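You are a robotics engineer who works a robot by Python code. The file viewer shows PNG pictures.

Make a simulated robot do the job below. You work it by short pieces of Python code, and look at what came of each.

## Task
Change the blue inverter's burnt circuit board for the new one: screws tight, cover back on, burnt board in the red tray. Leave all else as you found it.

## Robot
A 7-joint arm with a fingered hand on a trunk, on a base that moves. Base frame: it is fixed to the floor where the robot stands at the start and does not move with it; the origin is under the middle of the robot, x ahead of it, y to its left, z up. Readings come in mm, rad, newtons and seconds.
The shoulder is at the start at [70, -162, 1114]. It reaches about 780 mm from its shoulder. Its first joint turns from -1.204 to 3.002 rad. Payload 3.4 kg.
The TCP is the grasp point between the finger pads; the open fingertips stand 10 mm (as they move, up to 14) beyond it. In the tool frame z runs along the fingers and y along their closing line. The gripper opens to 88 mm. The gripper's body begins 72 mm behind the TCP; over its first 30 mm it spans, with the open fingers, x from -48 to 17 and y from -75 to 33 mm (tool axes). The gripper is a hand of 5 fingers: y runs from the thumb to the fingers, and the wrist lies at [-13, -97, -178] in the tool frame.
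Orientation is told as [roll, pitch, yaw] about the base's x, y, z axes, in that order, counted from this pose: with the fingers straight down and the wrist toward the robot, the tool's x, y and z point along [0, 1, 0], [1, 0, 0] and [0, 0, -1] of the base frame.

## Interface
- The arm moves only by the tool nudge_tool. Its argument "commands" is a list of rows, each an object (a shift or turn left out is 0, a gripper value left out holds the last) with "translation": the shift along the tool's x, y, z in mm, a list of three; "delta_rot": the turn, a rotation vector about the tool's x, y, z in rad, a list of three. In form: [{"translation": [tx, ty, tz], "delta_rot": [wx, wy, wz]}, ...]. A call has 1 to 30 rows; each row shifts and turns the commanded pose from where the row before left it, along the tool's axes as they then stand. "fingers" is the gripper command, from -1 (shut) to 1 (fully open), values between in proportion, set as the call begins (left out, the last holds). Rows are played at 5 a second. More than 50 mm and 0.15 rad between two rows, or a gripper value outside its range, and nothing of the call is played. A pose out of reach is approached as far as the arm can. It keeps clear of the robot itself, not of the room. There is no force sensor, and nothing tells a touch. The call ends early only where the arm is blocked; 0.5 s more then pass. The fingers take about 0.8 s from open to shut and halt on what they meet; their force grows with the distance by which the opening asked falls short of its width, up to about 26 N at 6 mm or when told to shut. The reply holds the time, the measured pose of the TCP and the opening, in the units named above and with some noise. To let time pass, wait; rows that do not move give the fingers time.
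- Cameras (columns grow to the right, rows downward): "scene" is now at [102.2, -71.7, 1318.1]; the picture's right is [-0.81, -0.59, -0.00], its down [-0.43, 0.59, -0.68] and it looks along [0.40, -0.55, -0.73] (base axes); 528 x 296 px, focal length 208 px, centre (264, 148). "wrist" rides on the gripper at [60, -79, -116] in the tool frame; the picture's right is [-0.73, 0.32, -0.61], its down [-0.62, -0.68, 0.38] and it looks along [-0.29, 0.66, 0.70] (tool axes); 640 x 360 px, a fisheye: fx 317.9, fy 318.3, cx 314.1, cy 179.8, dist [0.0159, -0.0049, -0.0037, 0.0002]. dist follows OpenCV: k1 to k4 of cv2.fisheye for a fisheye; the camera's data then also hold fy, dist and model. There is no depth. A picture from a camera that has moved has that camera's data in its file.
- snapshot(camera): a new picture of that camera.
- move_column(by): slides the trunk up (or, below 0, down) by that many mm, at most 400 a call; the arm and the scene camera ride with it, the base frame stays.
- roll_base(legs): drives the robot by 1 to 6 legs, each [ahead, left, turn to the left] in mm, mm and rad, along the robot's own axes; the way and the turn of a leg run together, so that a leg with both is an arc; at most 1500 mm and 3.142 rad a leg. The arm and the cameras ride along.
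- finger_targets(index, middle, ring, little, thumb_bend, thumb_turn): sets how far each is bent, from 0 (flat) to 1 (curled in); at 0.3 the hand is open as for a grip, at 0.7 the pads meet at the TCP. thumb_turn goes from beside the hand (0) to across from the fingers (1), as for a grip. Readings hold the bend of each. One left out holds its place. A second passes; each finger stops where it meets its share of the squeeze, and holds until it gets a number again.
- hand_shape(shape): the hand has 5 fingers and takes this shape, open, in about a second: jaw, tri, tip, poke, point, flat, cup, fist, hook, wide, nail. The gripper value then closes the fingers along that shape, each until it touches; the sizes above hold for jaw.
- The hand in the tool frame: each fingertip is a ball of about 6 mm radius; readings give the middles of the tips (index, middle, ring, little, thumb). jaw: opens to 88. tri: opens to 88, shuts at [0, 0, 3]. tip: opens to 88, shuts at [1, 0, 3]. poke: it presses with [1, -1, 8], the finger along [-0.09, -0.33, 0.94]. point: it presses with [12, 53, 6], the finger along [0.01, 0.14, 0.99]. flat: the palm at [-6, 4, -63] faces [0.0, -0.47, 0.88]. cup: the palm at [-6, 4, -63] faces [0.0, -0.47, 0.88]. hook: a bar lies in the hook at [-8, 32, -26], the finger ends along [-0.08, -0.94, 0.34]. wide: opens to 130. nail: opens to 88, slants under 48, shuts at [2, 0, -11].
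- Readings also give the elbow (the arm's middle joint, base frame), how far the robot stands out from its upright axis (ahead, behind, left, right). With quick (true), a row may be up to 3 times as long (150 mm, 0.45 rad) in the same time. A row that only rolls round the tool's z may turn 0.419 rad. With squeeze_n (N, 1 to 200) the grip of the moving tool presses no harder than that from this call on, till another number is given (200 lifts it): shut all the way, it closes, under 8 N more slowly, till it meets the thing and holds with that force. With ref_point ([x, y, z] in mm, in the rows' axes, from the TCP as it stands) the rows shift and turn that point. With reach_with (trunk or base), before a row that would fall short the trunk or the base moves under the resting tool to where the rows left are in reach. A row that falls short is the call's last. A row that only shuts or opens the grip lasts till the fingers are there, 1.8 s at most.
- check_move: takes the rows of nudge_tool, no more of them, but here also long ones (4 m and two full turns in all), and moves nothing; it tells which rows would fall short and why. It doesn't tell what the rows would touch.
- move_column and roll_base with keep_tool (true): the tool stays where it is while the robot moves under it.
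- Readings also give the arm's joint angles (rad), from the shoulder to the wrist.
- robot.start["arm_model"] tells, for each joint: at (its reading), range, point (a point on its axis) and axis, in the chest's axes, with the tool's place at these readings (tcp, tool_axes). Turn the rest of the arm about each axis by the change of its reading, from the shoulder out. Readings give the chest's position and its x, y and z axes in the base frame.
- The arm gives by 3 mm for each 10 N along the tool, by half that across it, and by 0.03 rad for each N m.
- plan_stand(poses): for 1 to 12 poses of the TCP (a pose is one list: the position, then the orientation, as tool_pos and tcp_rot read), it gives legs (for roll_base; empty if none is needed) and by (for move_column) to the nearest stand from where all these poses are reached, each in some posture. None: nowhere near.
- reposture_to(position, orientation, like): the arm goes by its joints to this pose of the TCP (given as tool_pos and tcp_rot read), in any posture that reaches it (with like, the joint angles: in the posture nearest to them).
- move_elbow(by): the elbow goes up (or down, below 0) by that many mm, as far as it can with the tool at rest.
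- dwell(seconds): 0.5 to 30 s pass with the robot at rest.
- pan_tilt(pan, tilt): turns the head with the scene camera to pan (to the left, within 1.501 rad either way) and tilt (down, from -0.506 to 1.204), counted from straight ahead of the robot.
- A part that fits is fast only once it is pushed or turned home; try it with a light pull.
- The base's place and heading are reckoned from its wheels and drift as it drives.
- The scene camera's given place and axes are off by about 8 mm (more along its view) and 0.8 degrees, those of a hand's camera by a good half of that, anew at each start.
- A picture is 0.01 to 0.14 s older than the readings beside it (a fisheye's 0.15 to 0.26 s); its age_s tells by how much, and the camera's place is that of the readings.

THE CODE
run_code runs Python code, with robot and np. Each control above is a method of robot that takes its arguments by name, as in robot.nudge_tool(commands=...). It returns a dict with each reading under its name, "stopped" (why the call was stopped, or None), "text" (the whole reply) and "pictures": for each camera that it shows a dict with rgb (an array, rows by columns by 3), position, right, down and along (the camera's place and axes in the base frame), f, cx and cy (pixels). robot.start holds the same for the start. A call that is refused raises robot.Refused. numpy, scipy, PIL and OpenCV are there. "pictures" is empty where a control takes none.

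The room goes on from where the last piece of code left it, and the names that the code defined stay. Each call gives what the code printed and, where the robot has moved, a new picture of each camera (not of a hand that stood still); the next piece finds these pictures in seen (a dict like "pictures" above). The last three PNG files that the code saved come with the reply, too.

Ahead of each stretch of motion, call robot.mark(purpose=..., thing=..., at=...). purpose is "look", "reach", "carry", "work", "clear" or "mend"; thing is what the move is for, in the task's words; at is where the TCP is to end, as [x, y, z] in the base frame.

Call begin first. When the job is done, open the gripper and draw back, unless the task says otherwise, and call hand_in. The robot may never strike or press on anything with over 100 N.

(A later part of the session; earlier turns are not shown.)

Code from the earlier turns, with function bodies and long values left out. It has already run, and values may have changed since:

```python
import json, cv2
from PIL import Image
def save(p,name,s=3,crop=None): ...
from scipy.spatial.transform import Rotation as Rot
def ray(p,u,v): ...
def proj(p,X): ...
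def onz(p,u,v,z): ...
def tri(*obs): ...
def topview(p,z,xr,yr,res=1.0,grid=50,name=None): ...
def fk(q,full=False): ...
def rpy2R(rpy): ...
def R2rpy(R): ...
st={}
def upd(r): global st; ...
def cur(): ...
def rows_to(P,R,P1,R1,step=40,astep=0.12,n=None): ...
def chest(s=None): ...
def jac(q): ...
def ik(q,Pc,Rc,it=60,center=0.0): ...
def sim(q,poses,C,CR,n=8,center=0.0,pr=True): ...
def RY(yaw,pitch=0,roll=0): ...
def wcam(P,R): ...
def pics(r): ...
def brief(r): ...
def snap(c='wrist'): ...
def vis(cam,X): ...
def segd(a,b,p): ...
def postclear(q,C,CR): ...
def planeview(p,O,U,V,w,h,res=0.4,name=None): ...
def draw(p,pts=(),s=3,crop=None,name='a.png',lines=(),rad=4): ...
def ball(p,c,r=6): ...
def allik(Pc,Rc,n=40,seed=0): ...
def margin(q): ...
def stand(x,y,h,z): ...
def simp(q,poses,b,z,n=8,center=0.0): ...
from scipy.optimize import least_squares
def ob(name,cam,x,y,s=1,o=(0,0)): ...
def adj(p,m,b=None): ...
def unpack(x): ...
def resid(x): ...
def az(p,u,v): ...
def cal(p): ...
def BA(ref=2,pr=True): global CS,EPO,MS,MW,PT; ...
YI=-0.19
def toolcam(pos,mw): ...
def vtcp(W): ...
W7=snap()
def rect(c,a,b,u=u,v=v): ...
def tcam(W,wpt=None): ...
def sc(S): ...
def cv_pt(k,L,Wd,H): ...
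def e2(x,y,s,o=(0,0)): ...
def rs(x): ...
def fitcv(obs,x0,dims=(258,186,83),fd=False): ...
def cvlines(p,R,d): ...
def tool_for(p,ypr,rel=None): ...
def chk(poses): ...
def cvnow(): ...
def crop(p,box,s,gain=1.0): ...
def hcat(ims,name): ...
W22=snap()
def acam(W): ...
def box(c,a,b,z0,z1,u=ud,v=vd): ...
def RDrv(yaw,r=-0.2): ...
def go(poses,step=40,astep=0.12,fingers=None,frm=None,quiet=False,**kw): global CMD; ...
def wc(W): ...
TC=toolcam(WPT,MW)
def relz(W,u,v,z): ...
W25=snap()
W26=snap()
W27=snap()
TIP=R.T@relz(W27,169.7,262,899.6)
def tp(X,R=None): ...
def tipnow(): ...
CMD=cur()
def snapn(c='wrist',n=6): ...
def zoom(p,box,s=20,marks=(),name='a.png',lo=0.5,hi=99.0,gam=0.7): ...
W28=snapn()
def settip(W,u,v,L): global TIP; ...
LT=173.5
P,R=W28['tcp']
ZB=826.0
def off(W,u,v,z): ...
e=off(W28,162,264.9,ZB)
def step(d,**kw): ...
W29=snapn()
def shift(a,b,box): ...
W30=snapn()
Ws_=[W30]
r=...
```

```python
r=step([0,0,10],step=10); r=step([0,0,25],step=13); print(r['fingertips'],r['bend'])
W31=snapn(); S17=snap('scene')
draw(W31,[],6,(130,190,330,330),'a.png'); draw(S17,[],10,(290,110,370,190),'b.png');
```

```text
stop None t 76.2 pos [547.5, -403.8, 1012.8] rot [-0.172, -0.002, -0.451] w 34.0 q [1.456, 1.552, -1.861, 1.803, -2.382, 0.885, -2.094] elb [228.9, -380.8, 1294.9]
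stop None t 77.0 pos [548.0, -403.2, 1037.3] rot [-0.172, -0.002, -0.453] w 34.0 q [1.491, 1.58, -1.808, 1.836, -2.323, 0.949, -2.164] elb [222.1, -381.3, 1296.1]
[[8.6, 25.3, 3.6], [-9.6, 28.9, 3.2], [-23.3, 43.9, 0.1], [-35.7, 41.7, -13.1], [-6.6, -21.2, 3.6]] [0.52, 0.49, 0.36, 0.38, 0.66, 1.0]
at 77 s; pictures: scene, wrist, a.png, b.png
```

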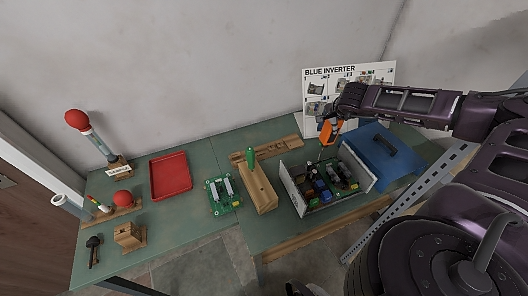

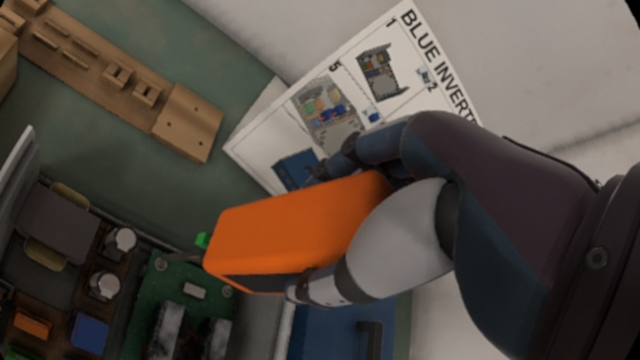

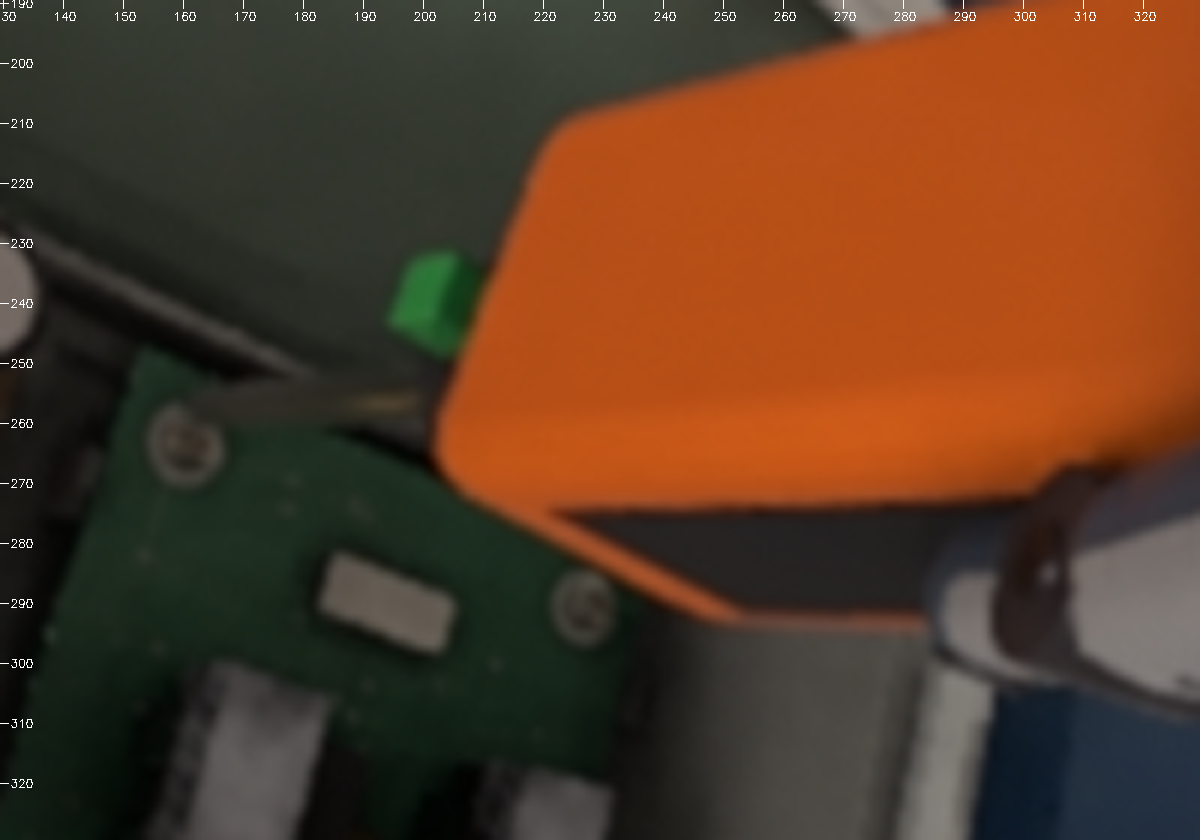

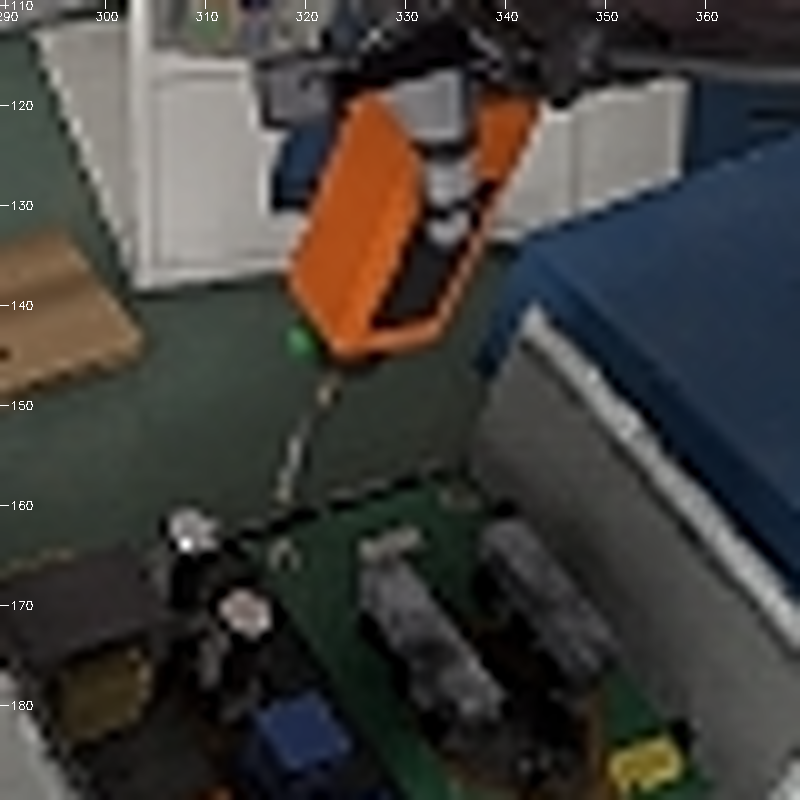

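```python
from scipy.ndimage import map_coordinates, gaussian_filter
from scipy.spatial import ConvexHull
# driver frame like the tool frame: x left (green end), y back, z down; origin on the axis, 40 below the top
DM=dict(h=20.0,rho=4.0,top=-40.0,bot=65.0,pw=12.3,p0=-9.5,p1=53.3,py=-20.6,tip=176.0)
def fib(n):
    i=np.arange(n)+.5; ph=np.arccos(1-2*i/n); th=np.pi*(1+5**.5)*i; return np.stack([np.cos(th)*np.sin(ph),np.sin(th)*np.sin(ph),np.cos(ph)],1)
SPH=fib(300)
def rays(c,uv): return np.array([ray(c,*p)[1] for p in uv])
def inner(m):
    a=m['h']-m['rho']; return np.array([[x,y,z] for x in(-a,a) for y in(-a,a) for z in(m['top']+m['rho'],m['bot']-m['rho'])])
EDG=[(i,j) for i in range(8) for j in range(i+1,8) if bin(i^j).count('1')==1]
def raybox(o,D,V):
    best=np.full(len(D),1e9)
    for i,j in EDG:
        a=np.cross(V[i]-o,D); b=np.cross(V[j]-V[i],D); t=np.clip(-(a*b).sum(1)/((b*b).sum(1)+1e-9),0,1)
        best=np.minimum(best,np.linalg.norm(a+t[:,None]*b,axis=1))
    return best
def pose(x): return x[:3],Rot.from_rotvec(x[3:6]).as_matrix()
def dedges(W,x,m,rng=4.0,cam=None):
    cam=cam or TC
    p,R=pose(x); im=W.get('f32',W['rgb']).astype(np.float32); ch=gaussian_filter(im[...,0]-0.8*im[...,2],0.5)
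    V=inner(m); pts=(V[:,None]+m['rho']*SPH[None]).reshape(-1,3)@R.T+p
    d=pts-cam['position']; ax=(p+R@[0,0,20]-cam['position']); ax/=np.linalg.norm(ax); e1=np.cross(ax,[0,0,1.]); e1/=np.linalg.norm(e1); e2_=np.cross(ax,e1)
    xy=np.stack([d@e1,d@e2_],1)/(d@ax)[:,None]; hv=ConvexHull(xy).vertices; H=pts[hv]
    C=np.concatenate([np.linspace(H[i],H[(i+1)%len(H)],max(1,int(np.linalg.norm(H[i]-H[(i+1)%len(H)])/1.2)),endpoint=False) for i in range(len(H))])
    out=[]
    def search(uv,sign,kind,closed):
        cen=uv.mean(0)
        for i in range(len(uv)):
            if not closed and (i<1 or i>len(uv)-2): continue
            t=uv[(i+1)%len(uv)]-uv[i-1]; n=np.array([t[1],-t[0]]); n/=np.linalg.norm(n)+1e-9
            if closed: n*=np.sign(n@(uv[i]-cen))
            else: n*=np.sign(n@(uv[i]-padc))
            u,v=uv[i]
            if u>OCC[0] and v>OCC[1]: continue
            if u>300 or u<3 or v<3 or v>356: continue
            s=np.arange(-rng,rng+.01,0.25); pr=map_coordinates(ch,[v+s*n[1],u+s*n[0]],order=1); g=sign*np.gradient(pr)
            k=np.argmax(g)
            if k in(0,len(s)-1) or g[k]<2.5: continue
            w=np.clip(g-0.5*g[k],0,None)*(np.abs(s-s[k])<1.6); so=(w*s).sum()/w.sum()
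            out.append((kind,u+so*n[0],v+so*n[1]))
    padc=proj(cam,p+R@np.array([0,m['py'],(m['p0']+m['p1'])/2]))
    search(proj(cam,C),-1,0,True)
    for kind,a,b in [(1,[m['pw'],m['py'],m['p0']+2],[m['pw'],m['py'],m['p1']-3]),(2,[m['pw']-2,m['py'],m['p1']],[-m['pw']+2,m['py'],m['p1']])]:
        search(proj(cam,np.linspace(a,b,25)@R.T+p),1,kind,False)
    return np.array(out)
OCC=[262,255]
def dres(x,m,E,D,cam=None):
    cam=cam or TC
    p,R=pose(x); o=R.T@(cam['position']-p); Dl=D@R
    k=E[:,0]; r=np.zeros(len(E))
    r[k==0]=raybox(o,Dl[k==0],inner(m))-m['rho']
    X=o+Dl*((m['py']-o[1])/Dl[:,1])[:,None]
    r[k==1]=(X[k==1,0]-m['pw'])*0.7; r[k==2]=(X[k==2,2]-m['p1'])*0.35
    return r
def fitdrv(W,x0,tipuv=None,m=None,show='a.png',gy=None,zp=None):
    m=m or DM; x=np.array(x0,float)
    for rng in (7,4,2.5):
        E=dedges(W,x,m,rng); D=rays(TC,E[:,1:])
        def f(x):
            p,R=pose(x); r=[dres(x,m,E,D)/0.3]
            if tipuv is not None: r.append((proj(TC,p+R@[0,0,m['tip']])-tipuv)/0.15)
            if gy is not None: r.append([(p[1]-gy)/0.3])
            if zp is not None: r.append([(p[2]-zp)/0.3])
            return np.concatenate(r)
        s=least_squares(f,x,loss='soft_l1',x_scale=[1,1,1,.01,.01,.01]); x=s.x
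    p,R=pose(x); tip=p+R@[0,0,m['tip']]
    print('p',p,'axis',R[:,2],'twist',round(float(np.degrees(np.arctan2(R[0,1],R[1,1]))),1),'tip',tip,proj(TC,tip),'n',len(E),'rms',np.std(dres(x,m,E,D)).round(2))
    if show:
        q=dict(TC); q['rgb']=W['rgb']; im=draw(q,[tip],6,(140,160,400,330),None,[[p,tip]])
        for k,u,v in E: cv2.circle(im,(int((u+.5-140)*6),int((v+.5-160)*6)),1,(255,255,255),-1)
        Image.fromarray(im).save(show)
    return x
x26=fitdrv(W26,[0,1.5,0,0,0.17,0]); x27=fitdrv(W27,x26,show=None); x28=fitdrv(W28,x27,show=None); x31=fitdrv(W31,x28+[-2,0,0,0,0.05,-0.2],show='b.png')
hcat([zoom(W31,(150,245,205,275),20,[proj(TC,pose(x31)[0]+pose(x31)[1]@[0,0,DM['tip']])],None)],'c.png')
```

```text
p [-1.078  0.99  -3.213] axis [ 0.208 -0.04   0.977] twist 2.8 tip [ 35.544  -6.104 168.789] [163.698 266.221] n 162 rms 0.19
p [-1.301  1.244 -3.   ] axis [ 0.212 -0.035  0.977] twist 3.8 tip [ 35.936  -4.974 168.904] [163.974 264.962] n 162 rms 0.2
p [-1.637  1.678 -2.422] axis [ 0.215 -0.044  0.976] twist 3.9 tip [ 36.179  -6.134 169.29 ] [162.988 265.909] n 163 rms 0.21
p [-4.488  3.367 -1.407] axis [ 0.296 -0.07   0.952] twist 11.4 tip [ 47.662  -9.029 166.232] [151.339 260.185] n 157 rms 0.28
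at 77 s; pictures: a.png, b.png, c.png
```

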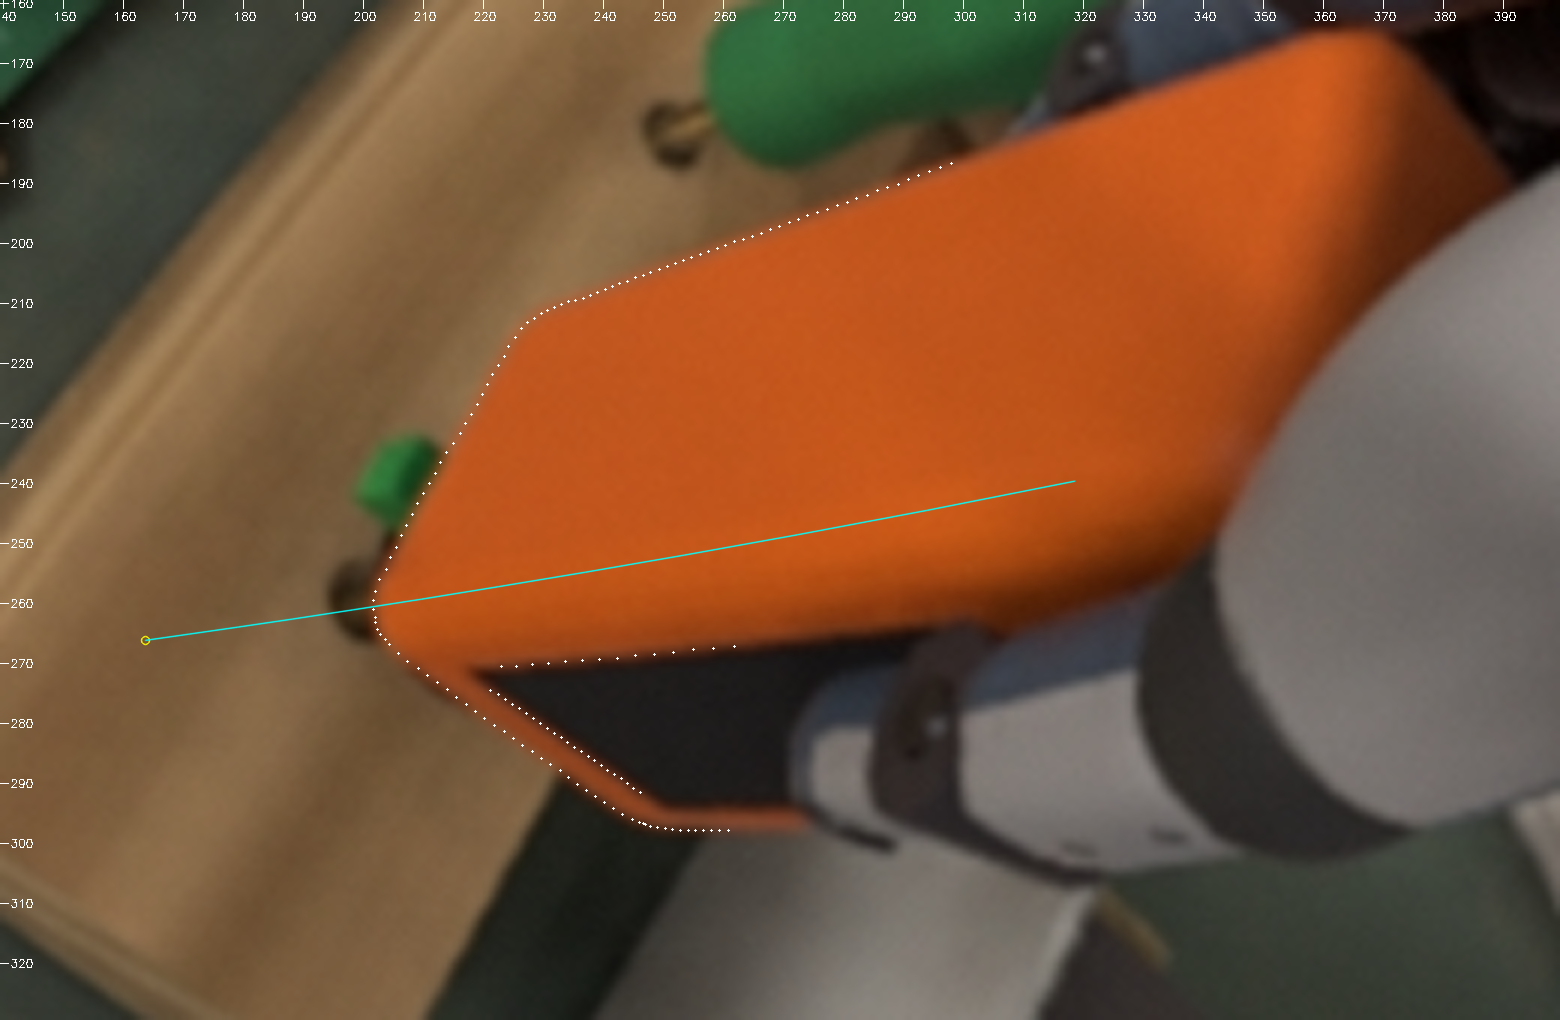

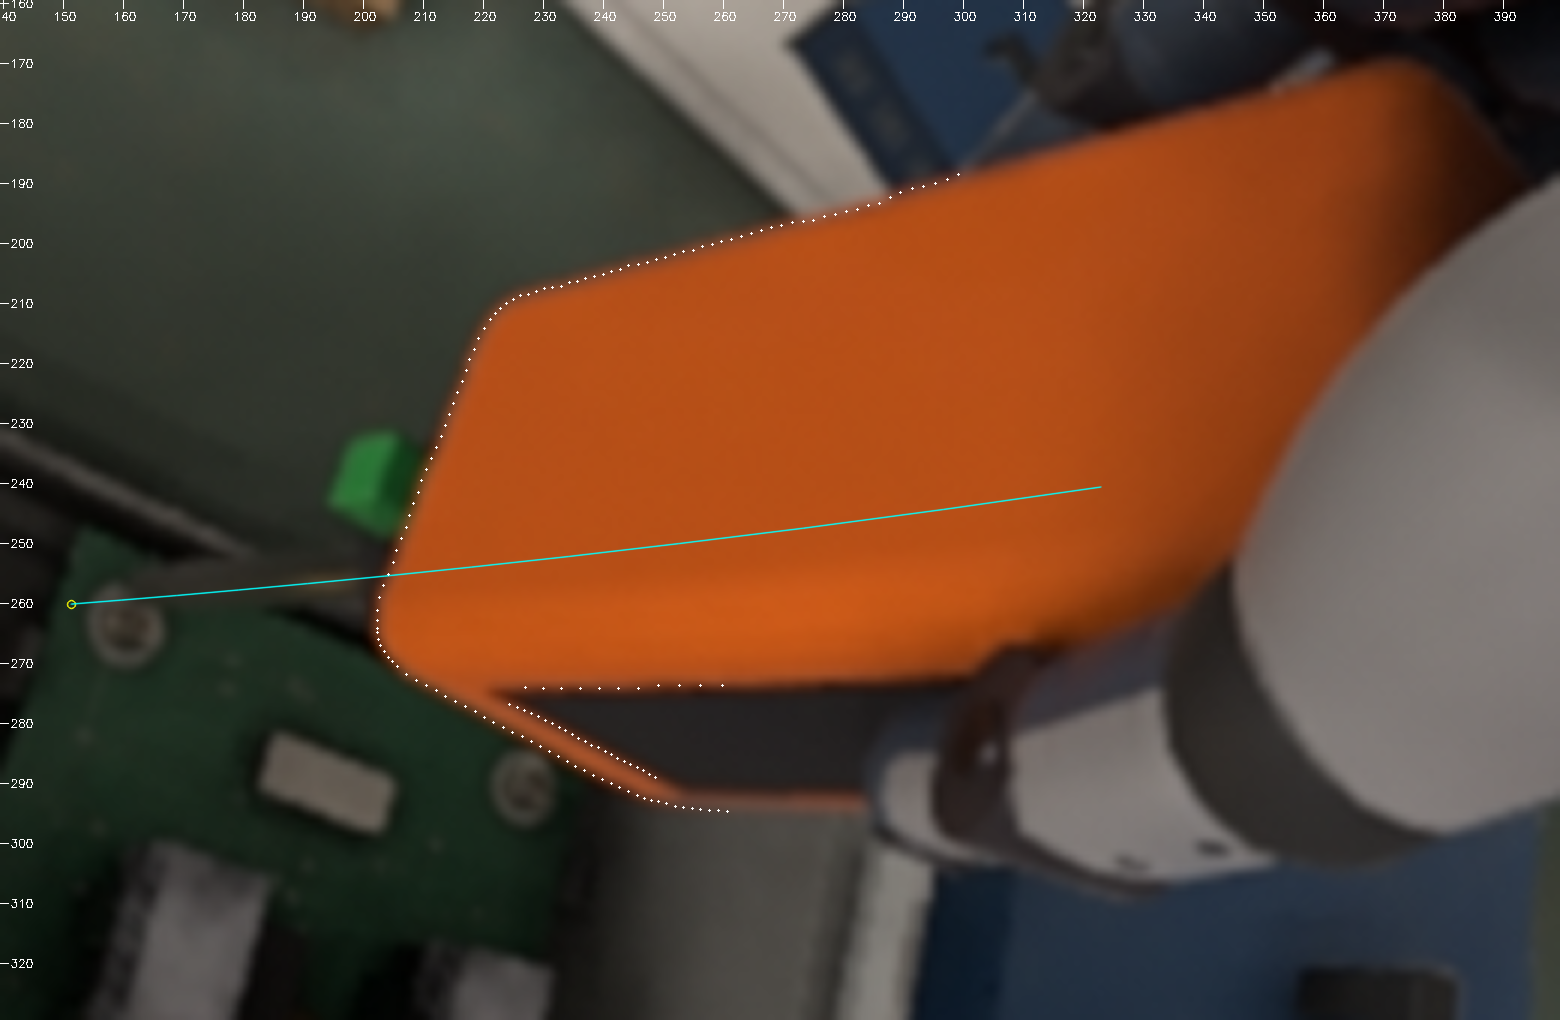

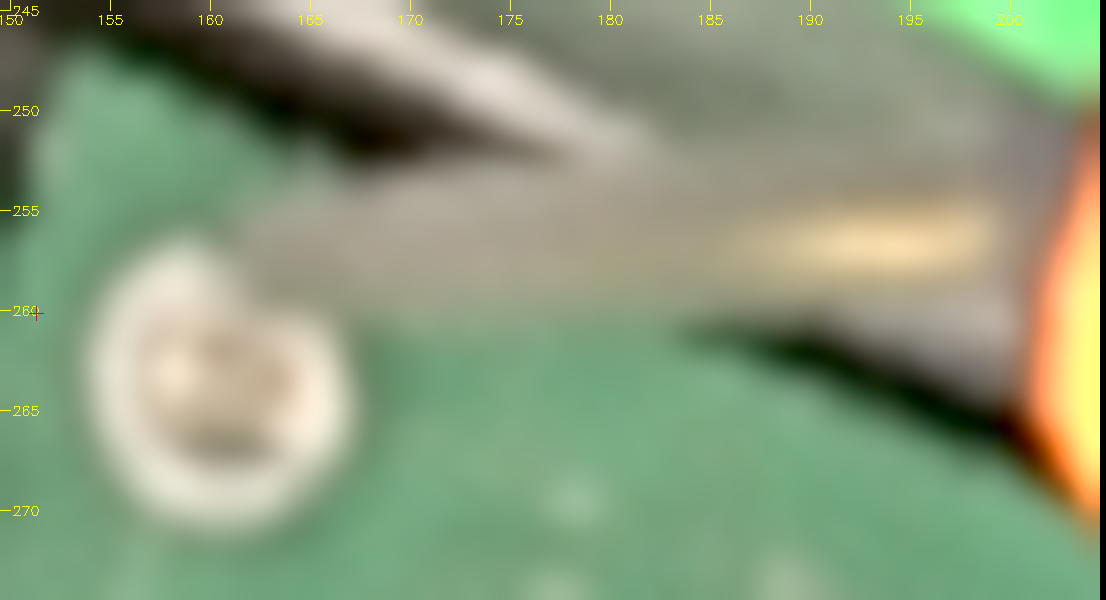

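```python
import inspect
def dedges(W,x,m,rng=4.0):
    cam=TC
    p,R=pose(x); im=W.get('f32',W['rgb']).astype(np.float32); ch=gaussian_filter(im[...,0]-0.5*im[...,1]-0.5*im[...,2],0.5)
    V=inner(m); pts=(V[:,None]+m['rho']*SPH[None]).reshape(-1,3)@R.T+p
    d=pts-cam['position']; ax=(p+R@[0,0,20]-cam['position']); ax/=np.linalg.norm(ax); e1=np.cross(ax,[0,0,1.]); e1/=np.linalg.norm(e1); e2_=np.cross(ax,e1)
    xy=np.stack([d@e1,d@e2_],1)/(d@ax)[:,None]; hv=ConvexHull(xy).vertices; H=pts[hv]
    C=np.concatenate([np.linspace(H[i],H[(i+1)%len(H)],max(1,int(np.linalg.norm(H[i]-H[(i+1)%len(H)])/1.2)),endpoint=False) for i in range(len(H))])
    out=[]
    def search(uv,sign,kind,closed):
        cen=uv.mean(0)
        for i in range(len(uv)):
            if not closed and (i<1 or i>len(uv)-2): continue
            t=uv[(i+1)%len(uv)]-uv[i-1]; n=np.array([t[1],-t[0]]); n/=np.linalg.norm(n)+1e-9
            n*=np.sign(n@(uv[i]-(cen if closed else padc)))
            u,v=uv[i]
            if u>OCC[0] and v>OCC[1]: continue
            if (u>300 and v>186 and u>350) or u>384 or u<3 or v<3 or v>356: continue
            s=np.arange(-rng,rng+.01,0.25); pr=map_coordinates(ch,[v+s*n[1],u+s*n[0]],order=1); g=sign*np.gradient(pr)
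            k=np.argmax(g)
            if k in(0,len(s)-1) or g[k]<2.0: continue
            w=np.clip(g-0.5*g[k],0,None)*(np.abs(s-s[k])<1.6); so=(w*s).sum()/w.sum()
            out.append((kind,u+so*n[0],v+so*n[1]))
    padc=proj(cam,p+R@np.array([0,m['py'],(m['p0']+m['p1'])/2]))
    search(proj(cam,C),-1,0,True)
    for kind,a,b in [(1,[m['pw'],m['py'],m['p0']+2],[m['pw'],m['py'],m['p1']-3]),(2,[m['pw']-2,m['py'],m['p1']],[-m['pw']+2,m['py'],m['p1']])]:
        search(proj(cam,np.linspace(a,b,25)@R.T+p),1,kind,False)
    return np.array(out)
x25=fitdrv(W25,[0,1.5,0,0,0.17,0],show=None)
sets=[(W25,x25,None),(W26,x26,None),(W27,x27,(171.2,261.9)),(W28,x28,(171.4,262.5)),(W31,x31,(162.4,257.6))]
keys=['h','rho','bot','pw','p1','py','tip']; m=dict(DM); xs=[s[1] for s in sets]
for it in range(3):
    Es=[dedges(W,x,m,3.5) for (W,_,_),x in zip(sets,xs)]; Ds=[rays(TC,E[:,1:]) for E in Es]
    def f(y):
        mm=dict(m); mm.update(zip(keys,y[:7])); X=y[7:].reshape(-1,6); r=[]
        for (W,_,t),x,E,D in zip(sets,X,Es,Ds):
            r.append(dres(x,mm,E,D)/0.4); p,R=pose(x)
            if t: r.append((proj(TC,p+R@[0,0,mm['tip']])-t)/0.1)
        for i,uv in ((0,(197.8,260.3)),(1,(198.5,259.5))):
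            W=sets[i][0]; p,R=pose(X[i]); Pw,Rw=W['tcp']
            r.append((proj(TC,p+R@[0,0,117])-uv)/0.7); r.append([((Rw@(p+R@[0,0,-40]))[2]+Pw[2]-1027.2)/0.5]); r.append((Rw@R[:,2])[:2]/0.01)
        r.append([(mm['h']-20)/0.5,(mm['tip']-176)/1.5,(mm['py']+mm['h']+0.4)/0.3])
        return np.concatenate(r)
    s=least_squares(f,np.r_[[m[k] for k in keys],np.ravel(xs)],loss='soft_l1',x_scale='jac'); m.update(zip(keys,s.x[:7])); xs=list(s.x[7:].reshape(-1,6))
print({k:round(float(v),2) for k,v in m.items()}); DM=m
for (W,_,t),x in zip(sets,xs):
    p,R=pose(x); print('joint',p,R[:,2],'world axis',W['tcp'][1]@R[:,2]); fitdrv(W,x,show=None)
XD=fitdrv(W31,xs[-1],tipuv=(162.4,257.6))
```

```text
p [ 0.199 -0.608 -1.169] axis [ 0.181 -0.008  0.983] twist -1.3 tip [ 32.137  -2.059 171.903] [168.401 265.375] n 212 rms 0.25
{'h': 20.64, 'rho': 6.22, 'top': -40.0, 'bot': 65.57, 'pw': 11.17, 'p0': -9.5, 'p1': 54.42, 'py': -19.59, 'tip': 176.27}
joint [ 0.561 -1.479 -2.419] [ 0.177 -0.     0.984] world axis [ 0.001  0.007 -1.   ]
p [ 0.696 -1.745 -2.702] axis [0.175 0.003 0.985] twist -1.9 tip [ 31.508  -1.223 170.854] [169.698 264.868] n 202 rms 0.09
joint [ 0.552 -1.195 -2.745] [0.176 0.005 0.984] world axis [ 0.002  0.007 -1.   ]
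p [ 0.742 -1.562 -3.113] axis [0.173 0.01  0.985] twist 2.0 tip [ 31.22    0.134 170.494] [170.819 263.789] n 201 rms 0.11
joint [ 0.569 -1.418 -2.705] [0.177 0.018 0.984] world axis [ 0.018  0.006 -1.   ]
p [ 0.645 -1.448 -2.692] axis [0.174 0.019 0.985] twist 3.0 tip [ 31.287   1.885 170.863] [171.665 262.261] n 202 rms 0.1
joint [ 0.566 -1.481 -2.514] [0.174 0.017 0.985] world axis [ 0.018 -0.005 -1.   ]
p [ 0.459 -1.153 -2.164] axis [0.174 0.013 0.985] twist 3.0 tip [ 31.107   1.06  171.407] [171.222 263.202] n 199 rms 0.09
joint [-1.53  -0.762 -3.214] [0.24  0.001 0.971] world axis [ 0.034  0.062 -0.997]
p [-2.129  0.133 -2.659] axis [ 0.253 -0.014  0.967] twist 10.8 tip [ 42.479  -2.314 167.856] [159.808 257.988] n 193 rms 0.15
p [-1.56  -0.772 -3.288] axis [0.242 0.001 0.97 ] twist 10.2 tip [ 41.038  -0.593 167.758] [162.16  257.406] n 195 rms 0.17
at 77 s; pictures: a.png
```

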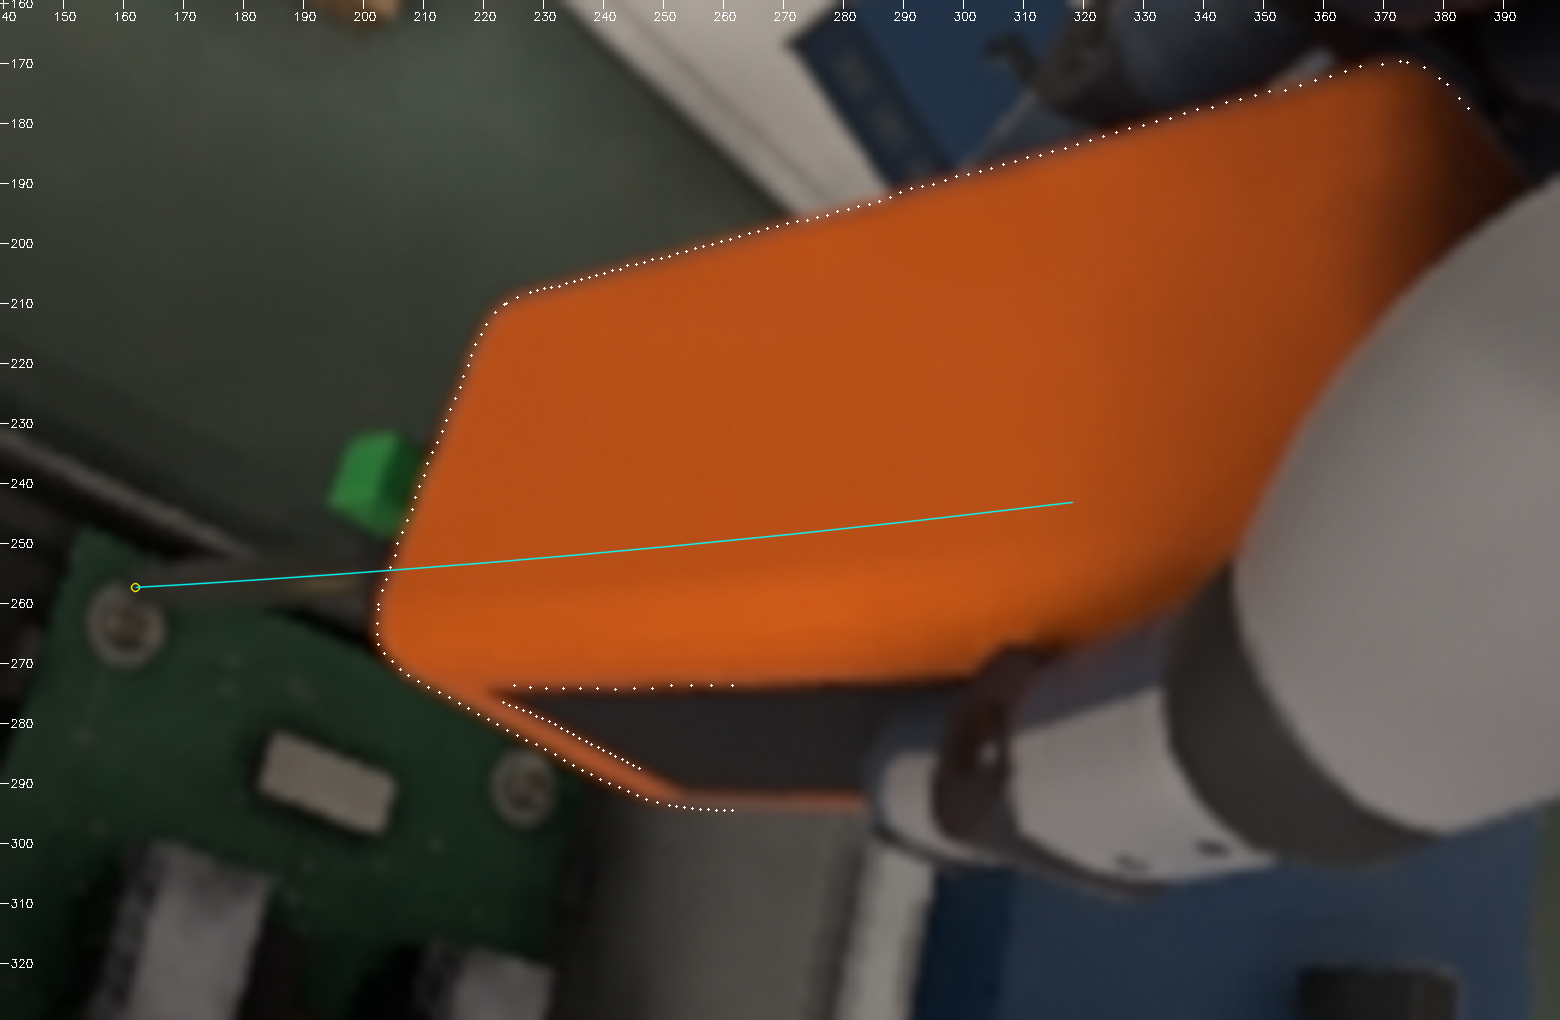

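```python
DM['tip']=180.0
XD=fitdrv(W31,XD,tipuv=(162.4,257.6),show=None)
def dtp(X,yaw,x=None):
    p,Rd=pose(XD if x is None else x); R=RY(yaw)@Rd.T
    return np.array(X,float)-R@(p+Rd@[0,0,DM['tip']]),R
def dnow():
    P,R=cur(); p,Rd=pose(XD); return P+R@(p+Rd@[0,0,DM['tip']]),R@Rd
print(dnow()[0],dnow()[1][:,2])
hcat([topview(c,903,(500,630),(-280,-170),0.2,10) for c in (CS['W22'],CS['W6'],wc(W29))],'a.png')
# height of the plate's top corner and of the bench beside it
print(tri((CS['W22'],*e2(617,325,2.5)),(CS['W5'],*e2(370,327,2.5)),(CS['W7'],201.5,17.5),(wc(W29),32.5,109)))
hcat([zoom(W7,(185,5,220,40),14,[(201.5,17.5)],None),zoom(W29,(15,95,50,130),14,[(32.5,109)],None),zoom(W22,(228,117,263,152),14,[e2(617,325,2.5)],None)],'b.png')
```

```text
p [-1.423 -1.011 -3.457] axis [0.239 0.005 0.971] twist 10.1 tip [ 41.572  -0.121 171.33 ] [161.17  257.321] n 195 rms 0.19
[ 553.3   -392.839  861.383] [ 0.036  0.059 -0.998]
(array([ 608.25 , -256.403,  903.083]), [0.5, 1.3, 1.1, 0.5])
at 77 s; pictures: a.png, b.png
```

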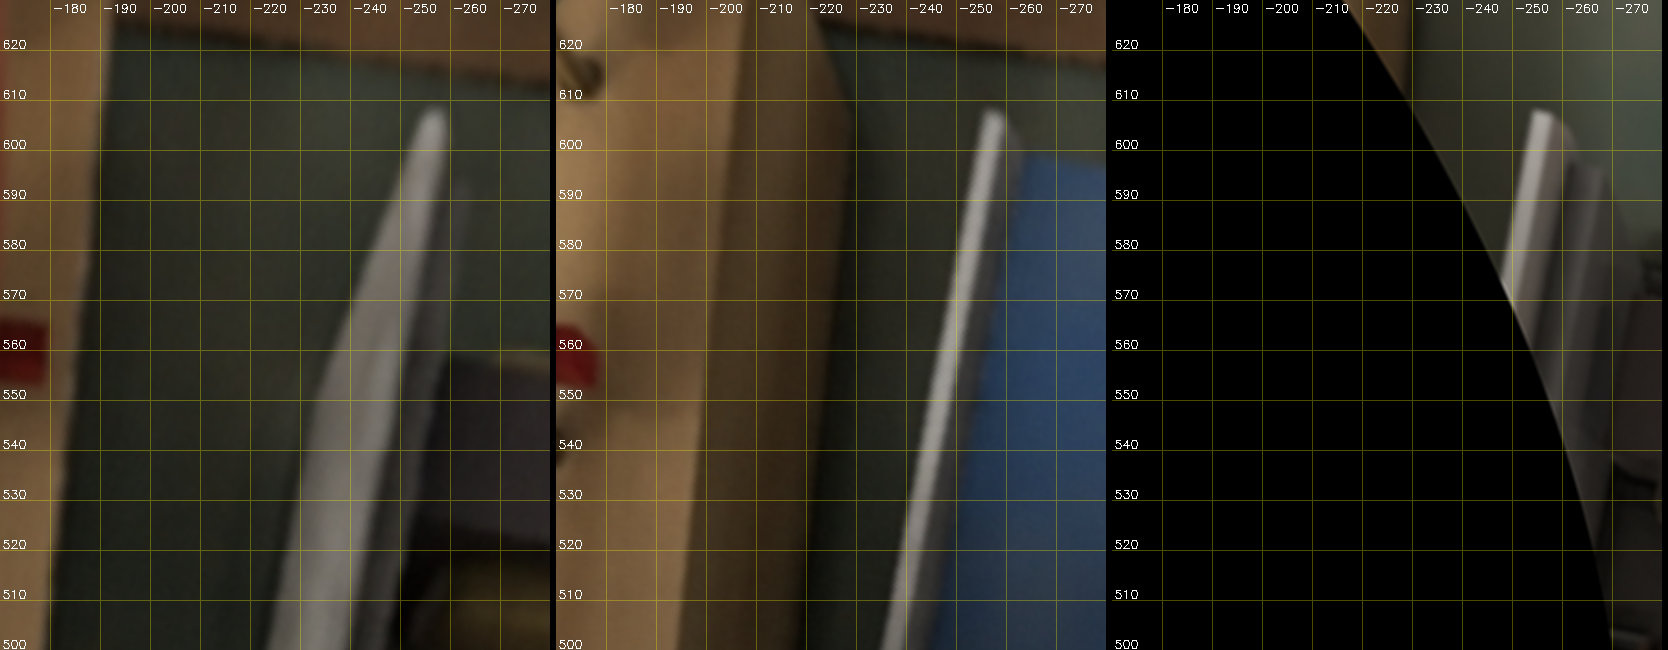

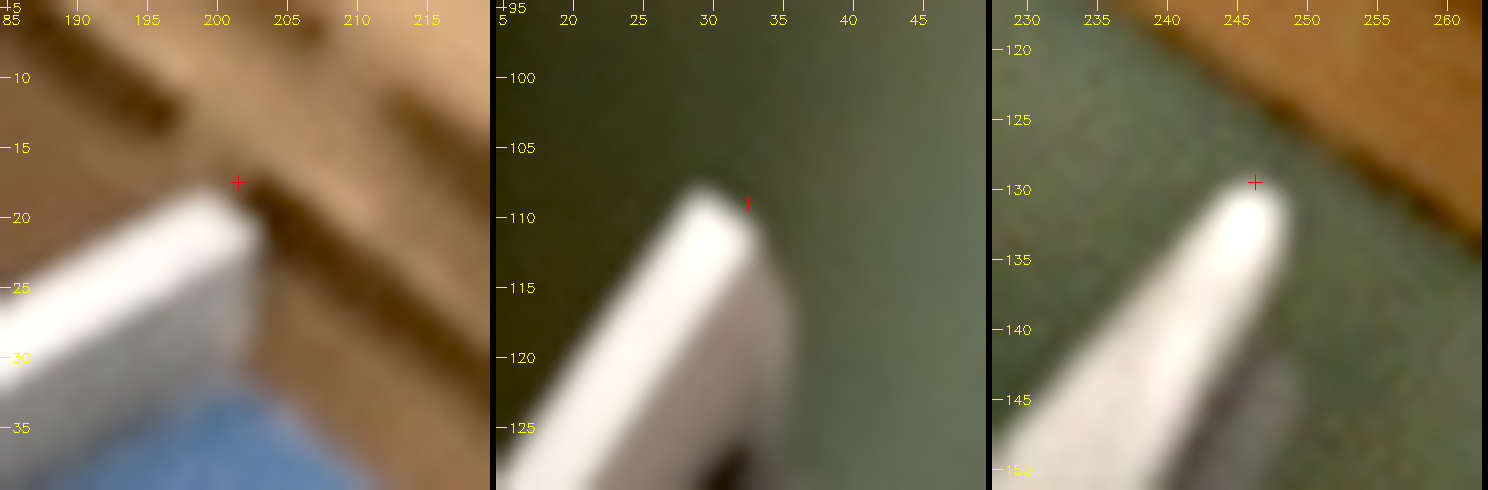

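```python
def dpt(X,Rw,loc):
    p,Rd=pose(XD); R=Rw@Rd.T
    return np.array(X,float)-R@(p+Rd@np.array(loc,float)),R
RED=[-30,0,80]; Rf=rpy2R([0.14,0,-0.19]); PL=np.array([548,-243.7,899.0])
vI=np.array([-np.sin(YI),np.cos(YI),0]); uI=np.array([np.cos(YI),np.sin(YI),0])
print('tip',PL+6*vI+Rf@(np.array([0,0,180.])-RED))
CMD=cur()
robot.mark(purpose="work", thing="driver's direction slide", at=dpt(PL,Rf,RED)[0].round().tolist())
w=[dtp([553,-385,925],-0.25)+(25,),dpt(PL+6*vI+[0,0,122],Rf,RED)+(35,),dpt(PL+6*vI+[0,0,15],Rf,RED)+(20,)]
r=go(w)
W32=snapn(n=3); S18=snap('scene'); XD=fitdrv(W32,XD,show=None); print(dnow()[0],CMD[0])
t,Rw=dnow(); o=t-Rw@[0,0,180]
draw(wc(W32),[t,o+Rw@RED,PL],2.5,None,'a.png',[[PL+[0,0,4]+61*uI,PL+[0,0,4]-125*uI]]); draw(sc(S18),[t,o+Rw@RED,PL],10,(240,130,320,210),'b.png');
```

```text
tip [ 557.379 -194.933  804.165]
stop None t 80.7 pos [554.4, -218.7, 994.6] rot [-0.101, 0.031, -0.37] w 34.0 q [1.4, 1.276, -1.887, 2.159, -2.56, 1.216, -1.611] elb [311.8, -358.9, 1274.7]
p [-1.844  0.123 -2.246] axis [ 0.259 -0.011  0.966] twist 9.6 tip [ 44.688  -1.922 171.624] [157.251 256.88 ] n 194 rms 0.17
[ 557.364 -190.723  819.489] [ 553.859 -218.938  993.789]
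at 81 s; pictures: scene, wrist, a.png, b.png
```

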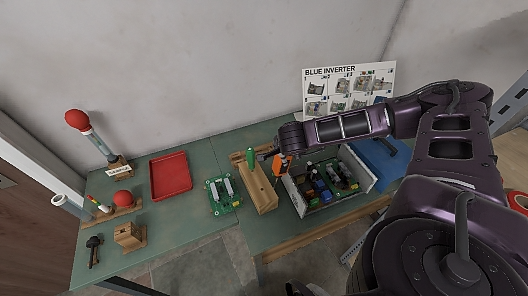

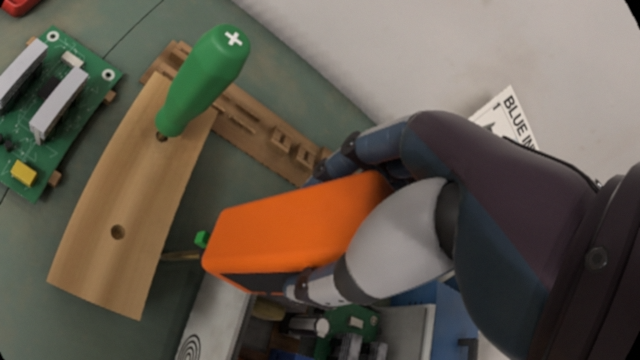

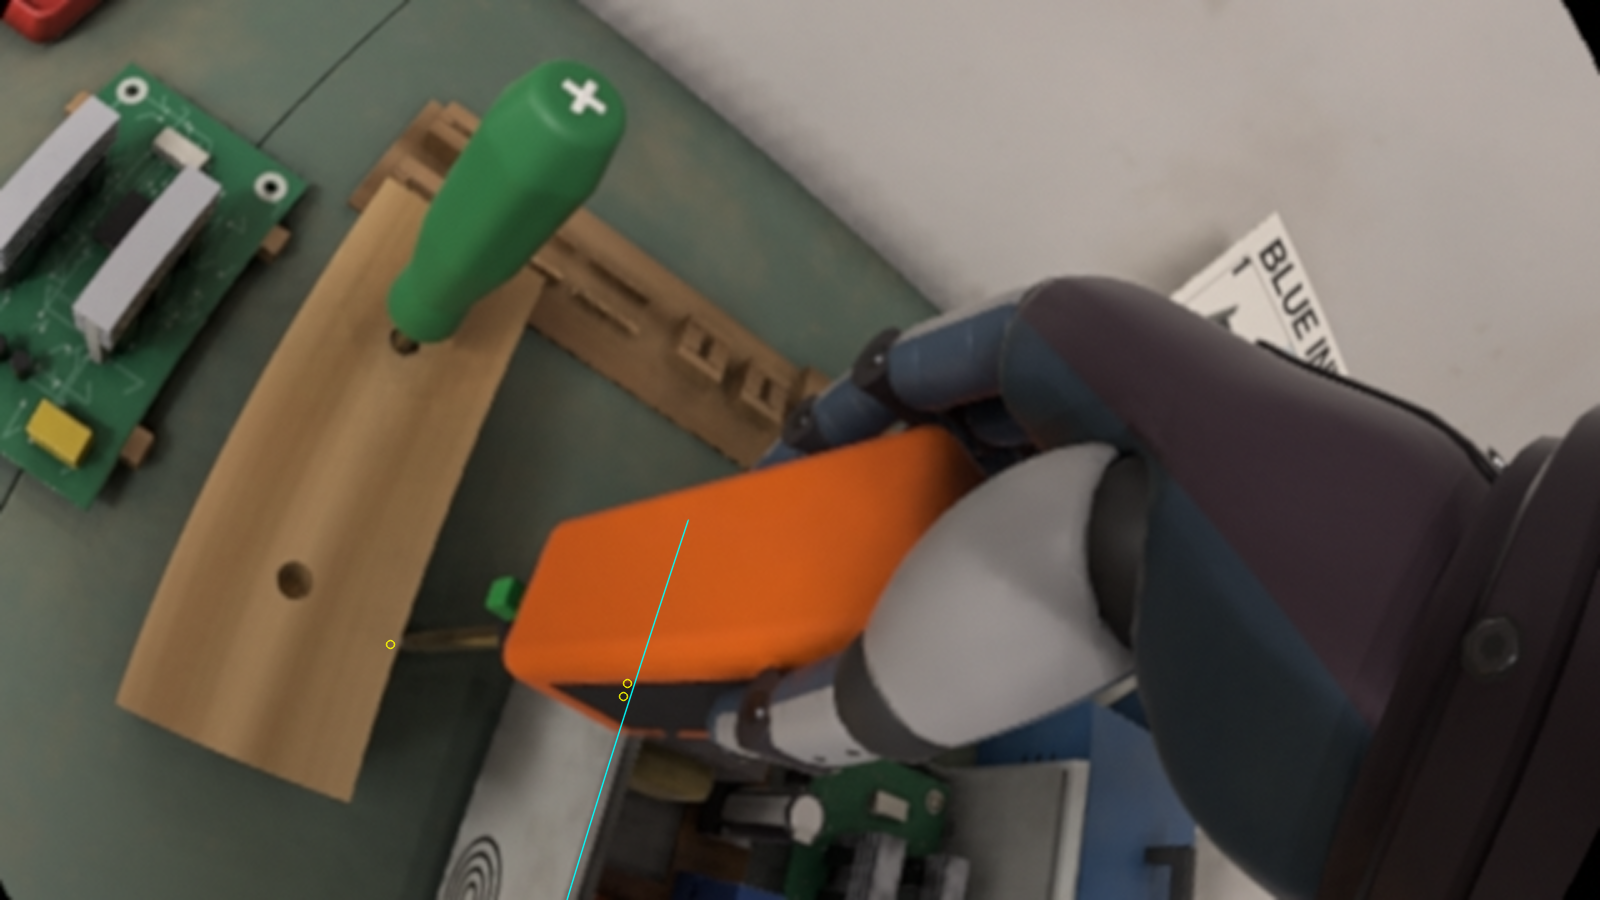

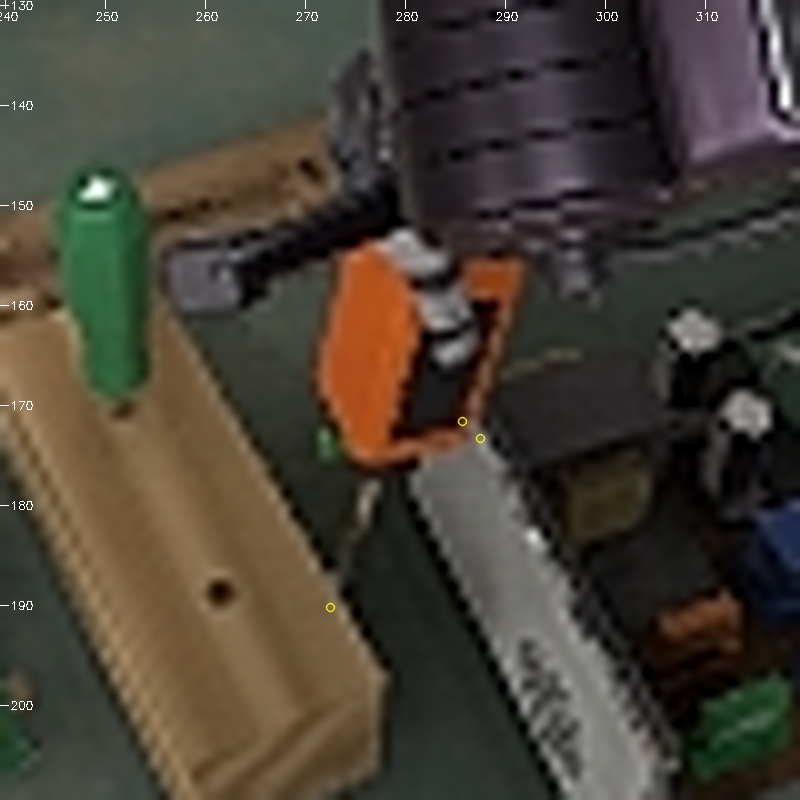

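```python
XD=fitdrv(W32,XD,tipuv=(159.8,256.5),show=None)
t,Rw=dnow(); red=t+Rw@(np.array(RED)-[0,0,180]); gap=(red-PL)@vI; print(red,gap)
P,R=CMD
r=go([(P+[0,0,PL[2]-red[2]],R,8),(P+[0,0,PL[2]-red[2]]-(gap+9)*vI,R,4)]); print(CMD[0],r['fingertips'])
W33=snapn(n=3); XD2=fitdrv(W33,XD,show=None)
hcat([zoom(W,(150,215,260,300),8,[],None,gam=0.8) for W in (W32,W33)],'a.png')
```

```text
p [-1.29  -0.784 -2.952] axis [0.247 0.003 0.969] twist 9.0 tip [ 43.225  -0.22  171.456] [159.603 256.328] n 196 rms 0.19
[ 549.45  -236.512  914.08 ] 7.332128311341836
stop None t 82.6 pos [550.3, -237.8, 980.9] rot [-0.097, 0.034, -0.372] w 34.0 q [1.365, 1.311, -1.897, 2.122, -2.594, 1.145, -1.625] elb [296.1, -365.2, 1275.6]
[ 550.774 -234.977  978.709] [[8.6, 25.3, 3.6], [-9.1, 28.2, 4.6], [-23.3, 43.9, 0.1], [-35.7, 41.7, -13.1], [-3.1, -22.3, 4.4]]
p [-0.119 -1.062 -2.321] axis [0.368 0.008 0.93 ] twist 6.1 tip [ 66.116   0.36  165.044] [140.544 238.581] n 201 rms 0.17
at 83 s; pictures: scene, wrist, a.png
```

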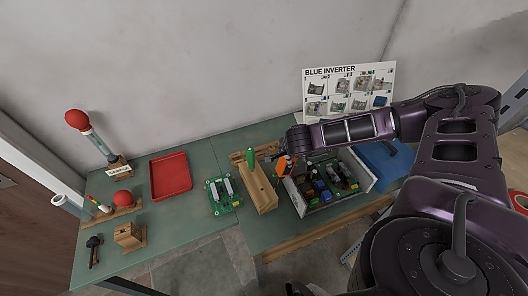

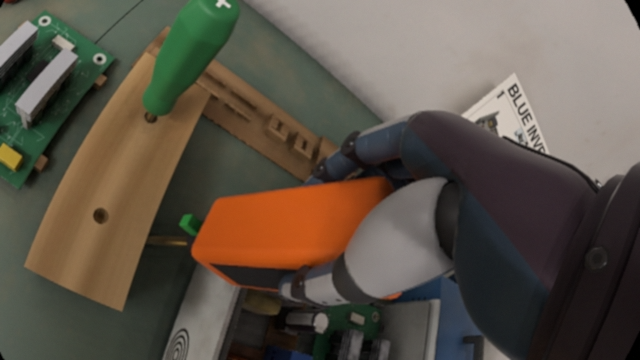

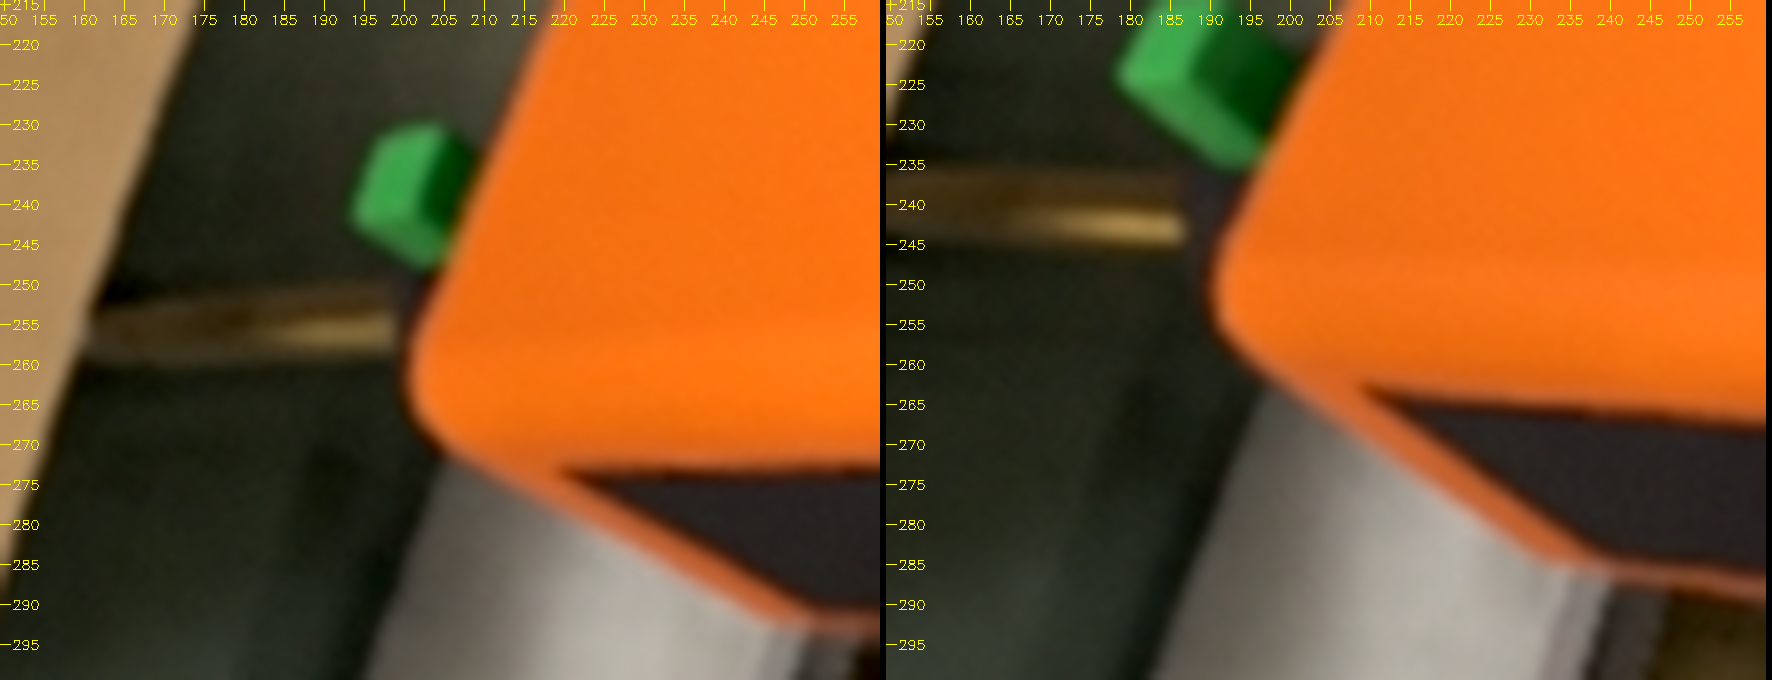

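```python
def slide(W,x,name=None,ends=(22,26,30)):
    p,Rd=pose(x); q=dict(TC); q['rgb']=W['rgb']
    L=[[p+Rd@np.array(a) for a in [(e,-4,77),(e,4,77),(e,4,83),(e,-4,83),(e,-4,77)]] for e in ends]
    c=proj(TC,p+Rd@[25,0,80]).astype(int)
    return draw(q,[],16,(c[0]-22,c[1]-18,c[0]+22,c[1]+18),name,L)
hcat([slide(W32,XD),slide(W33,XD2)],'a.png')
XD=XD2; print(dnow()[0],dnow()[1][:,2])
```

```text
[ 563.339 -189.409  810.315] [ 0.077  0.266 -0.961]
at 83 s; pictures: a.png
```

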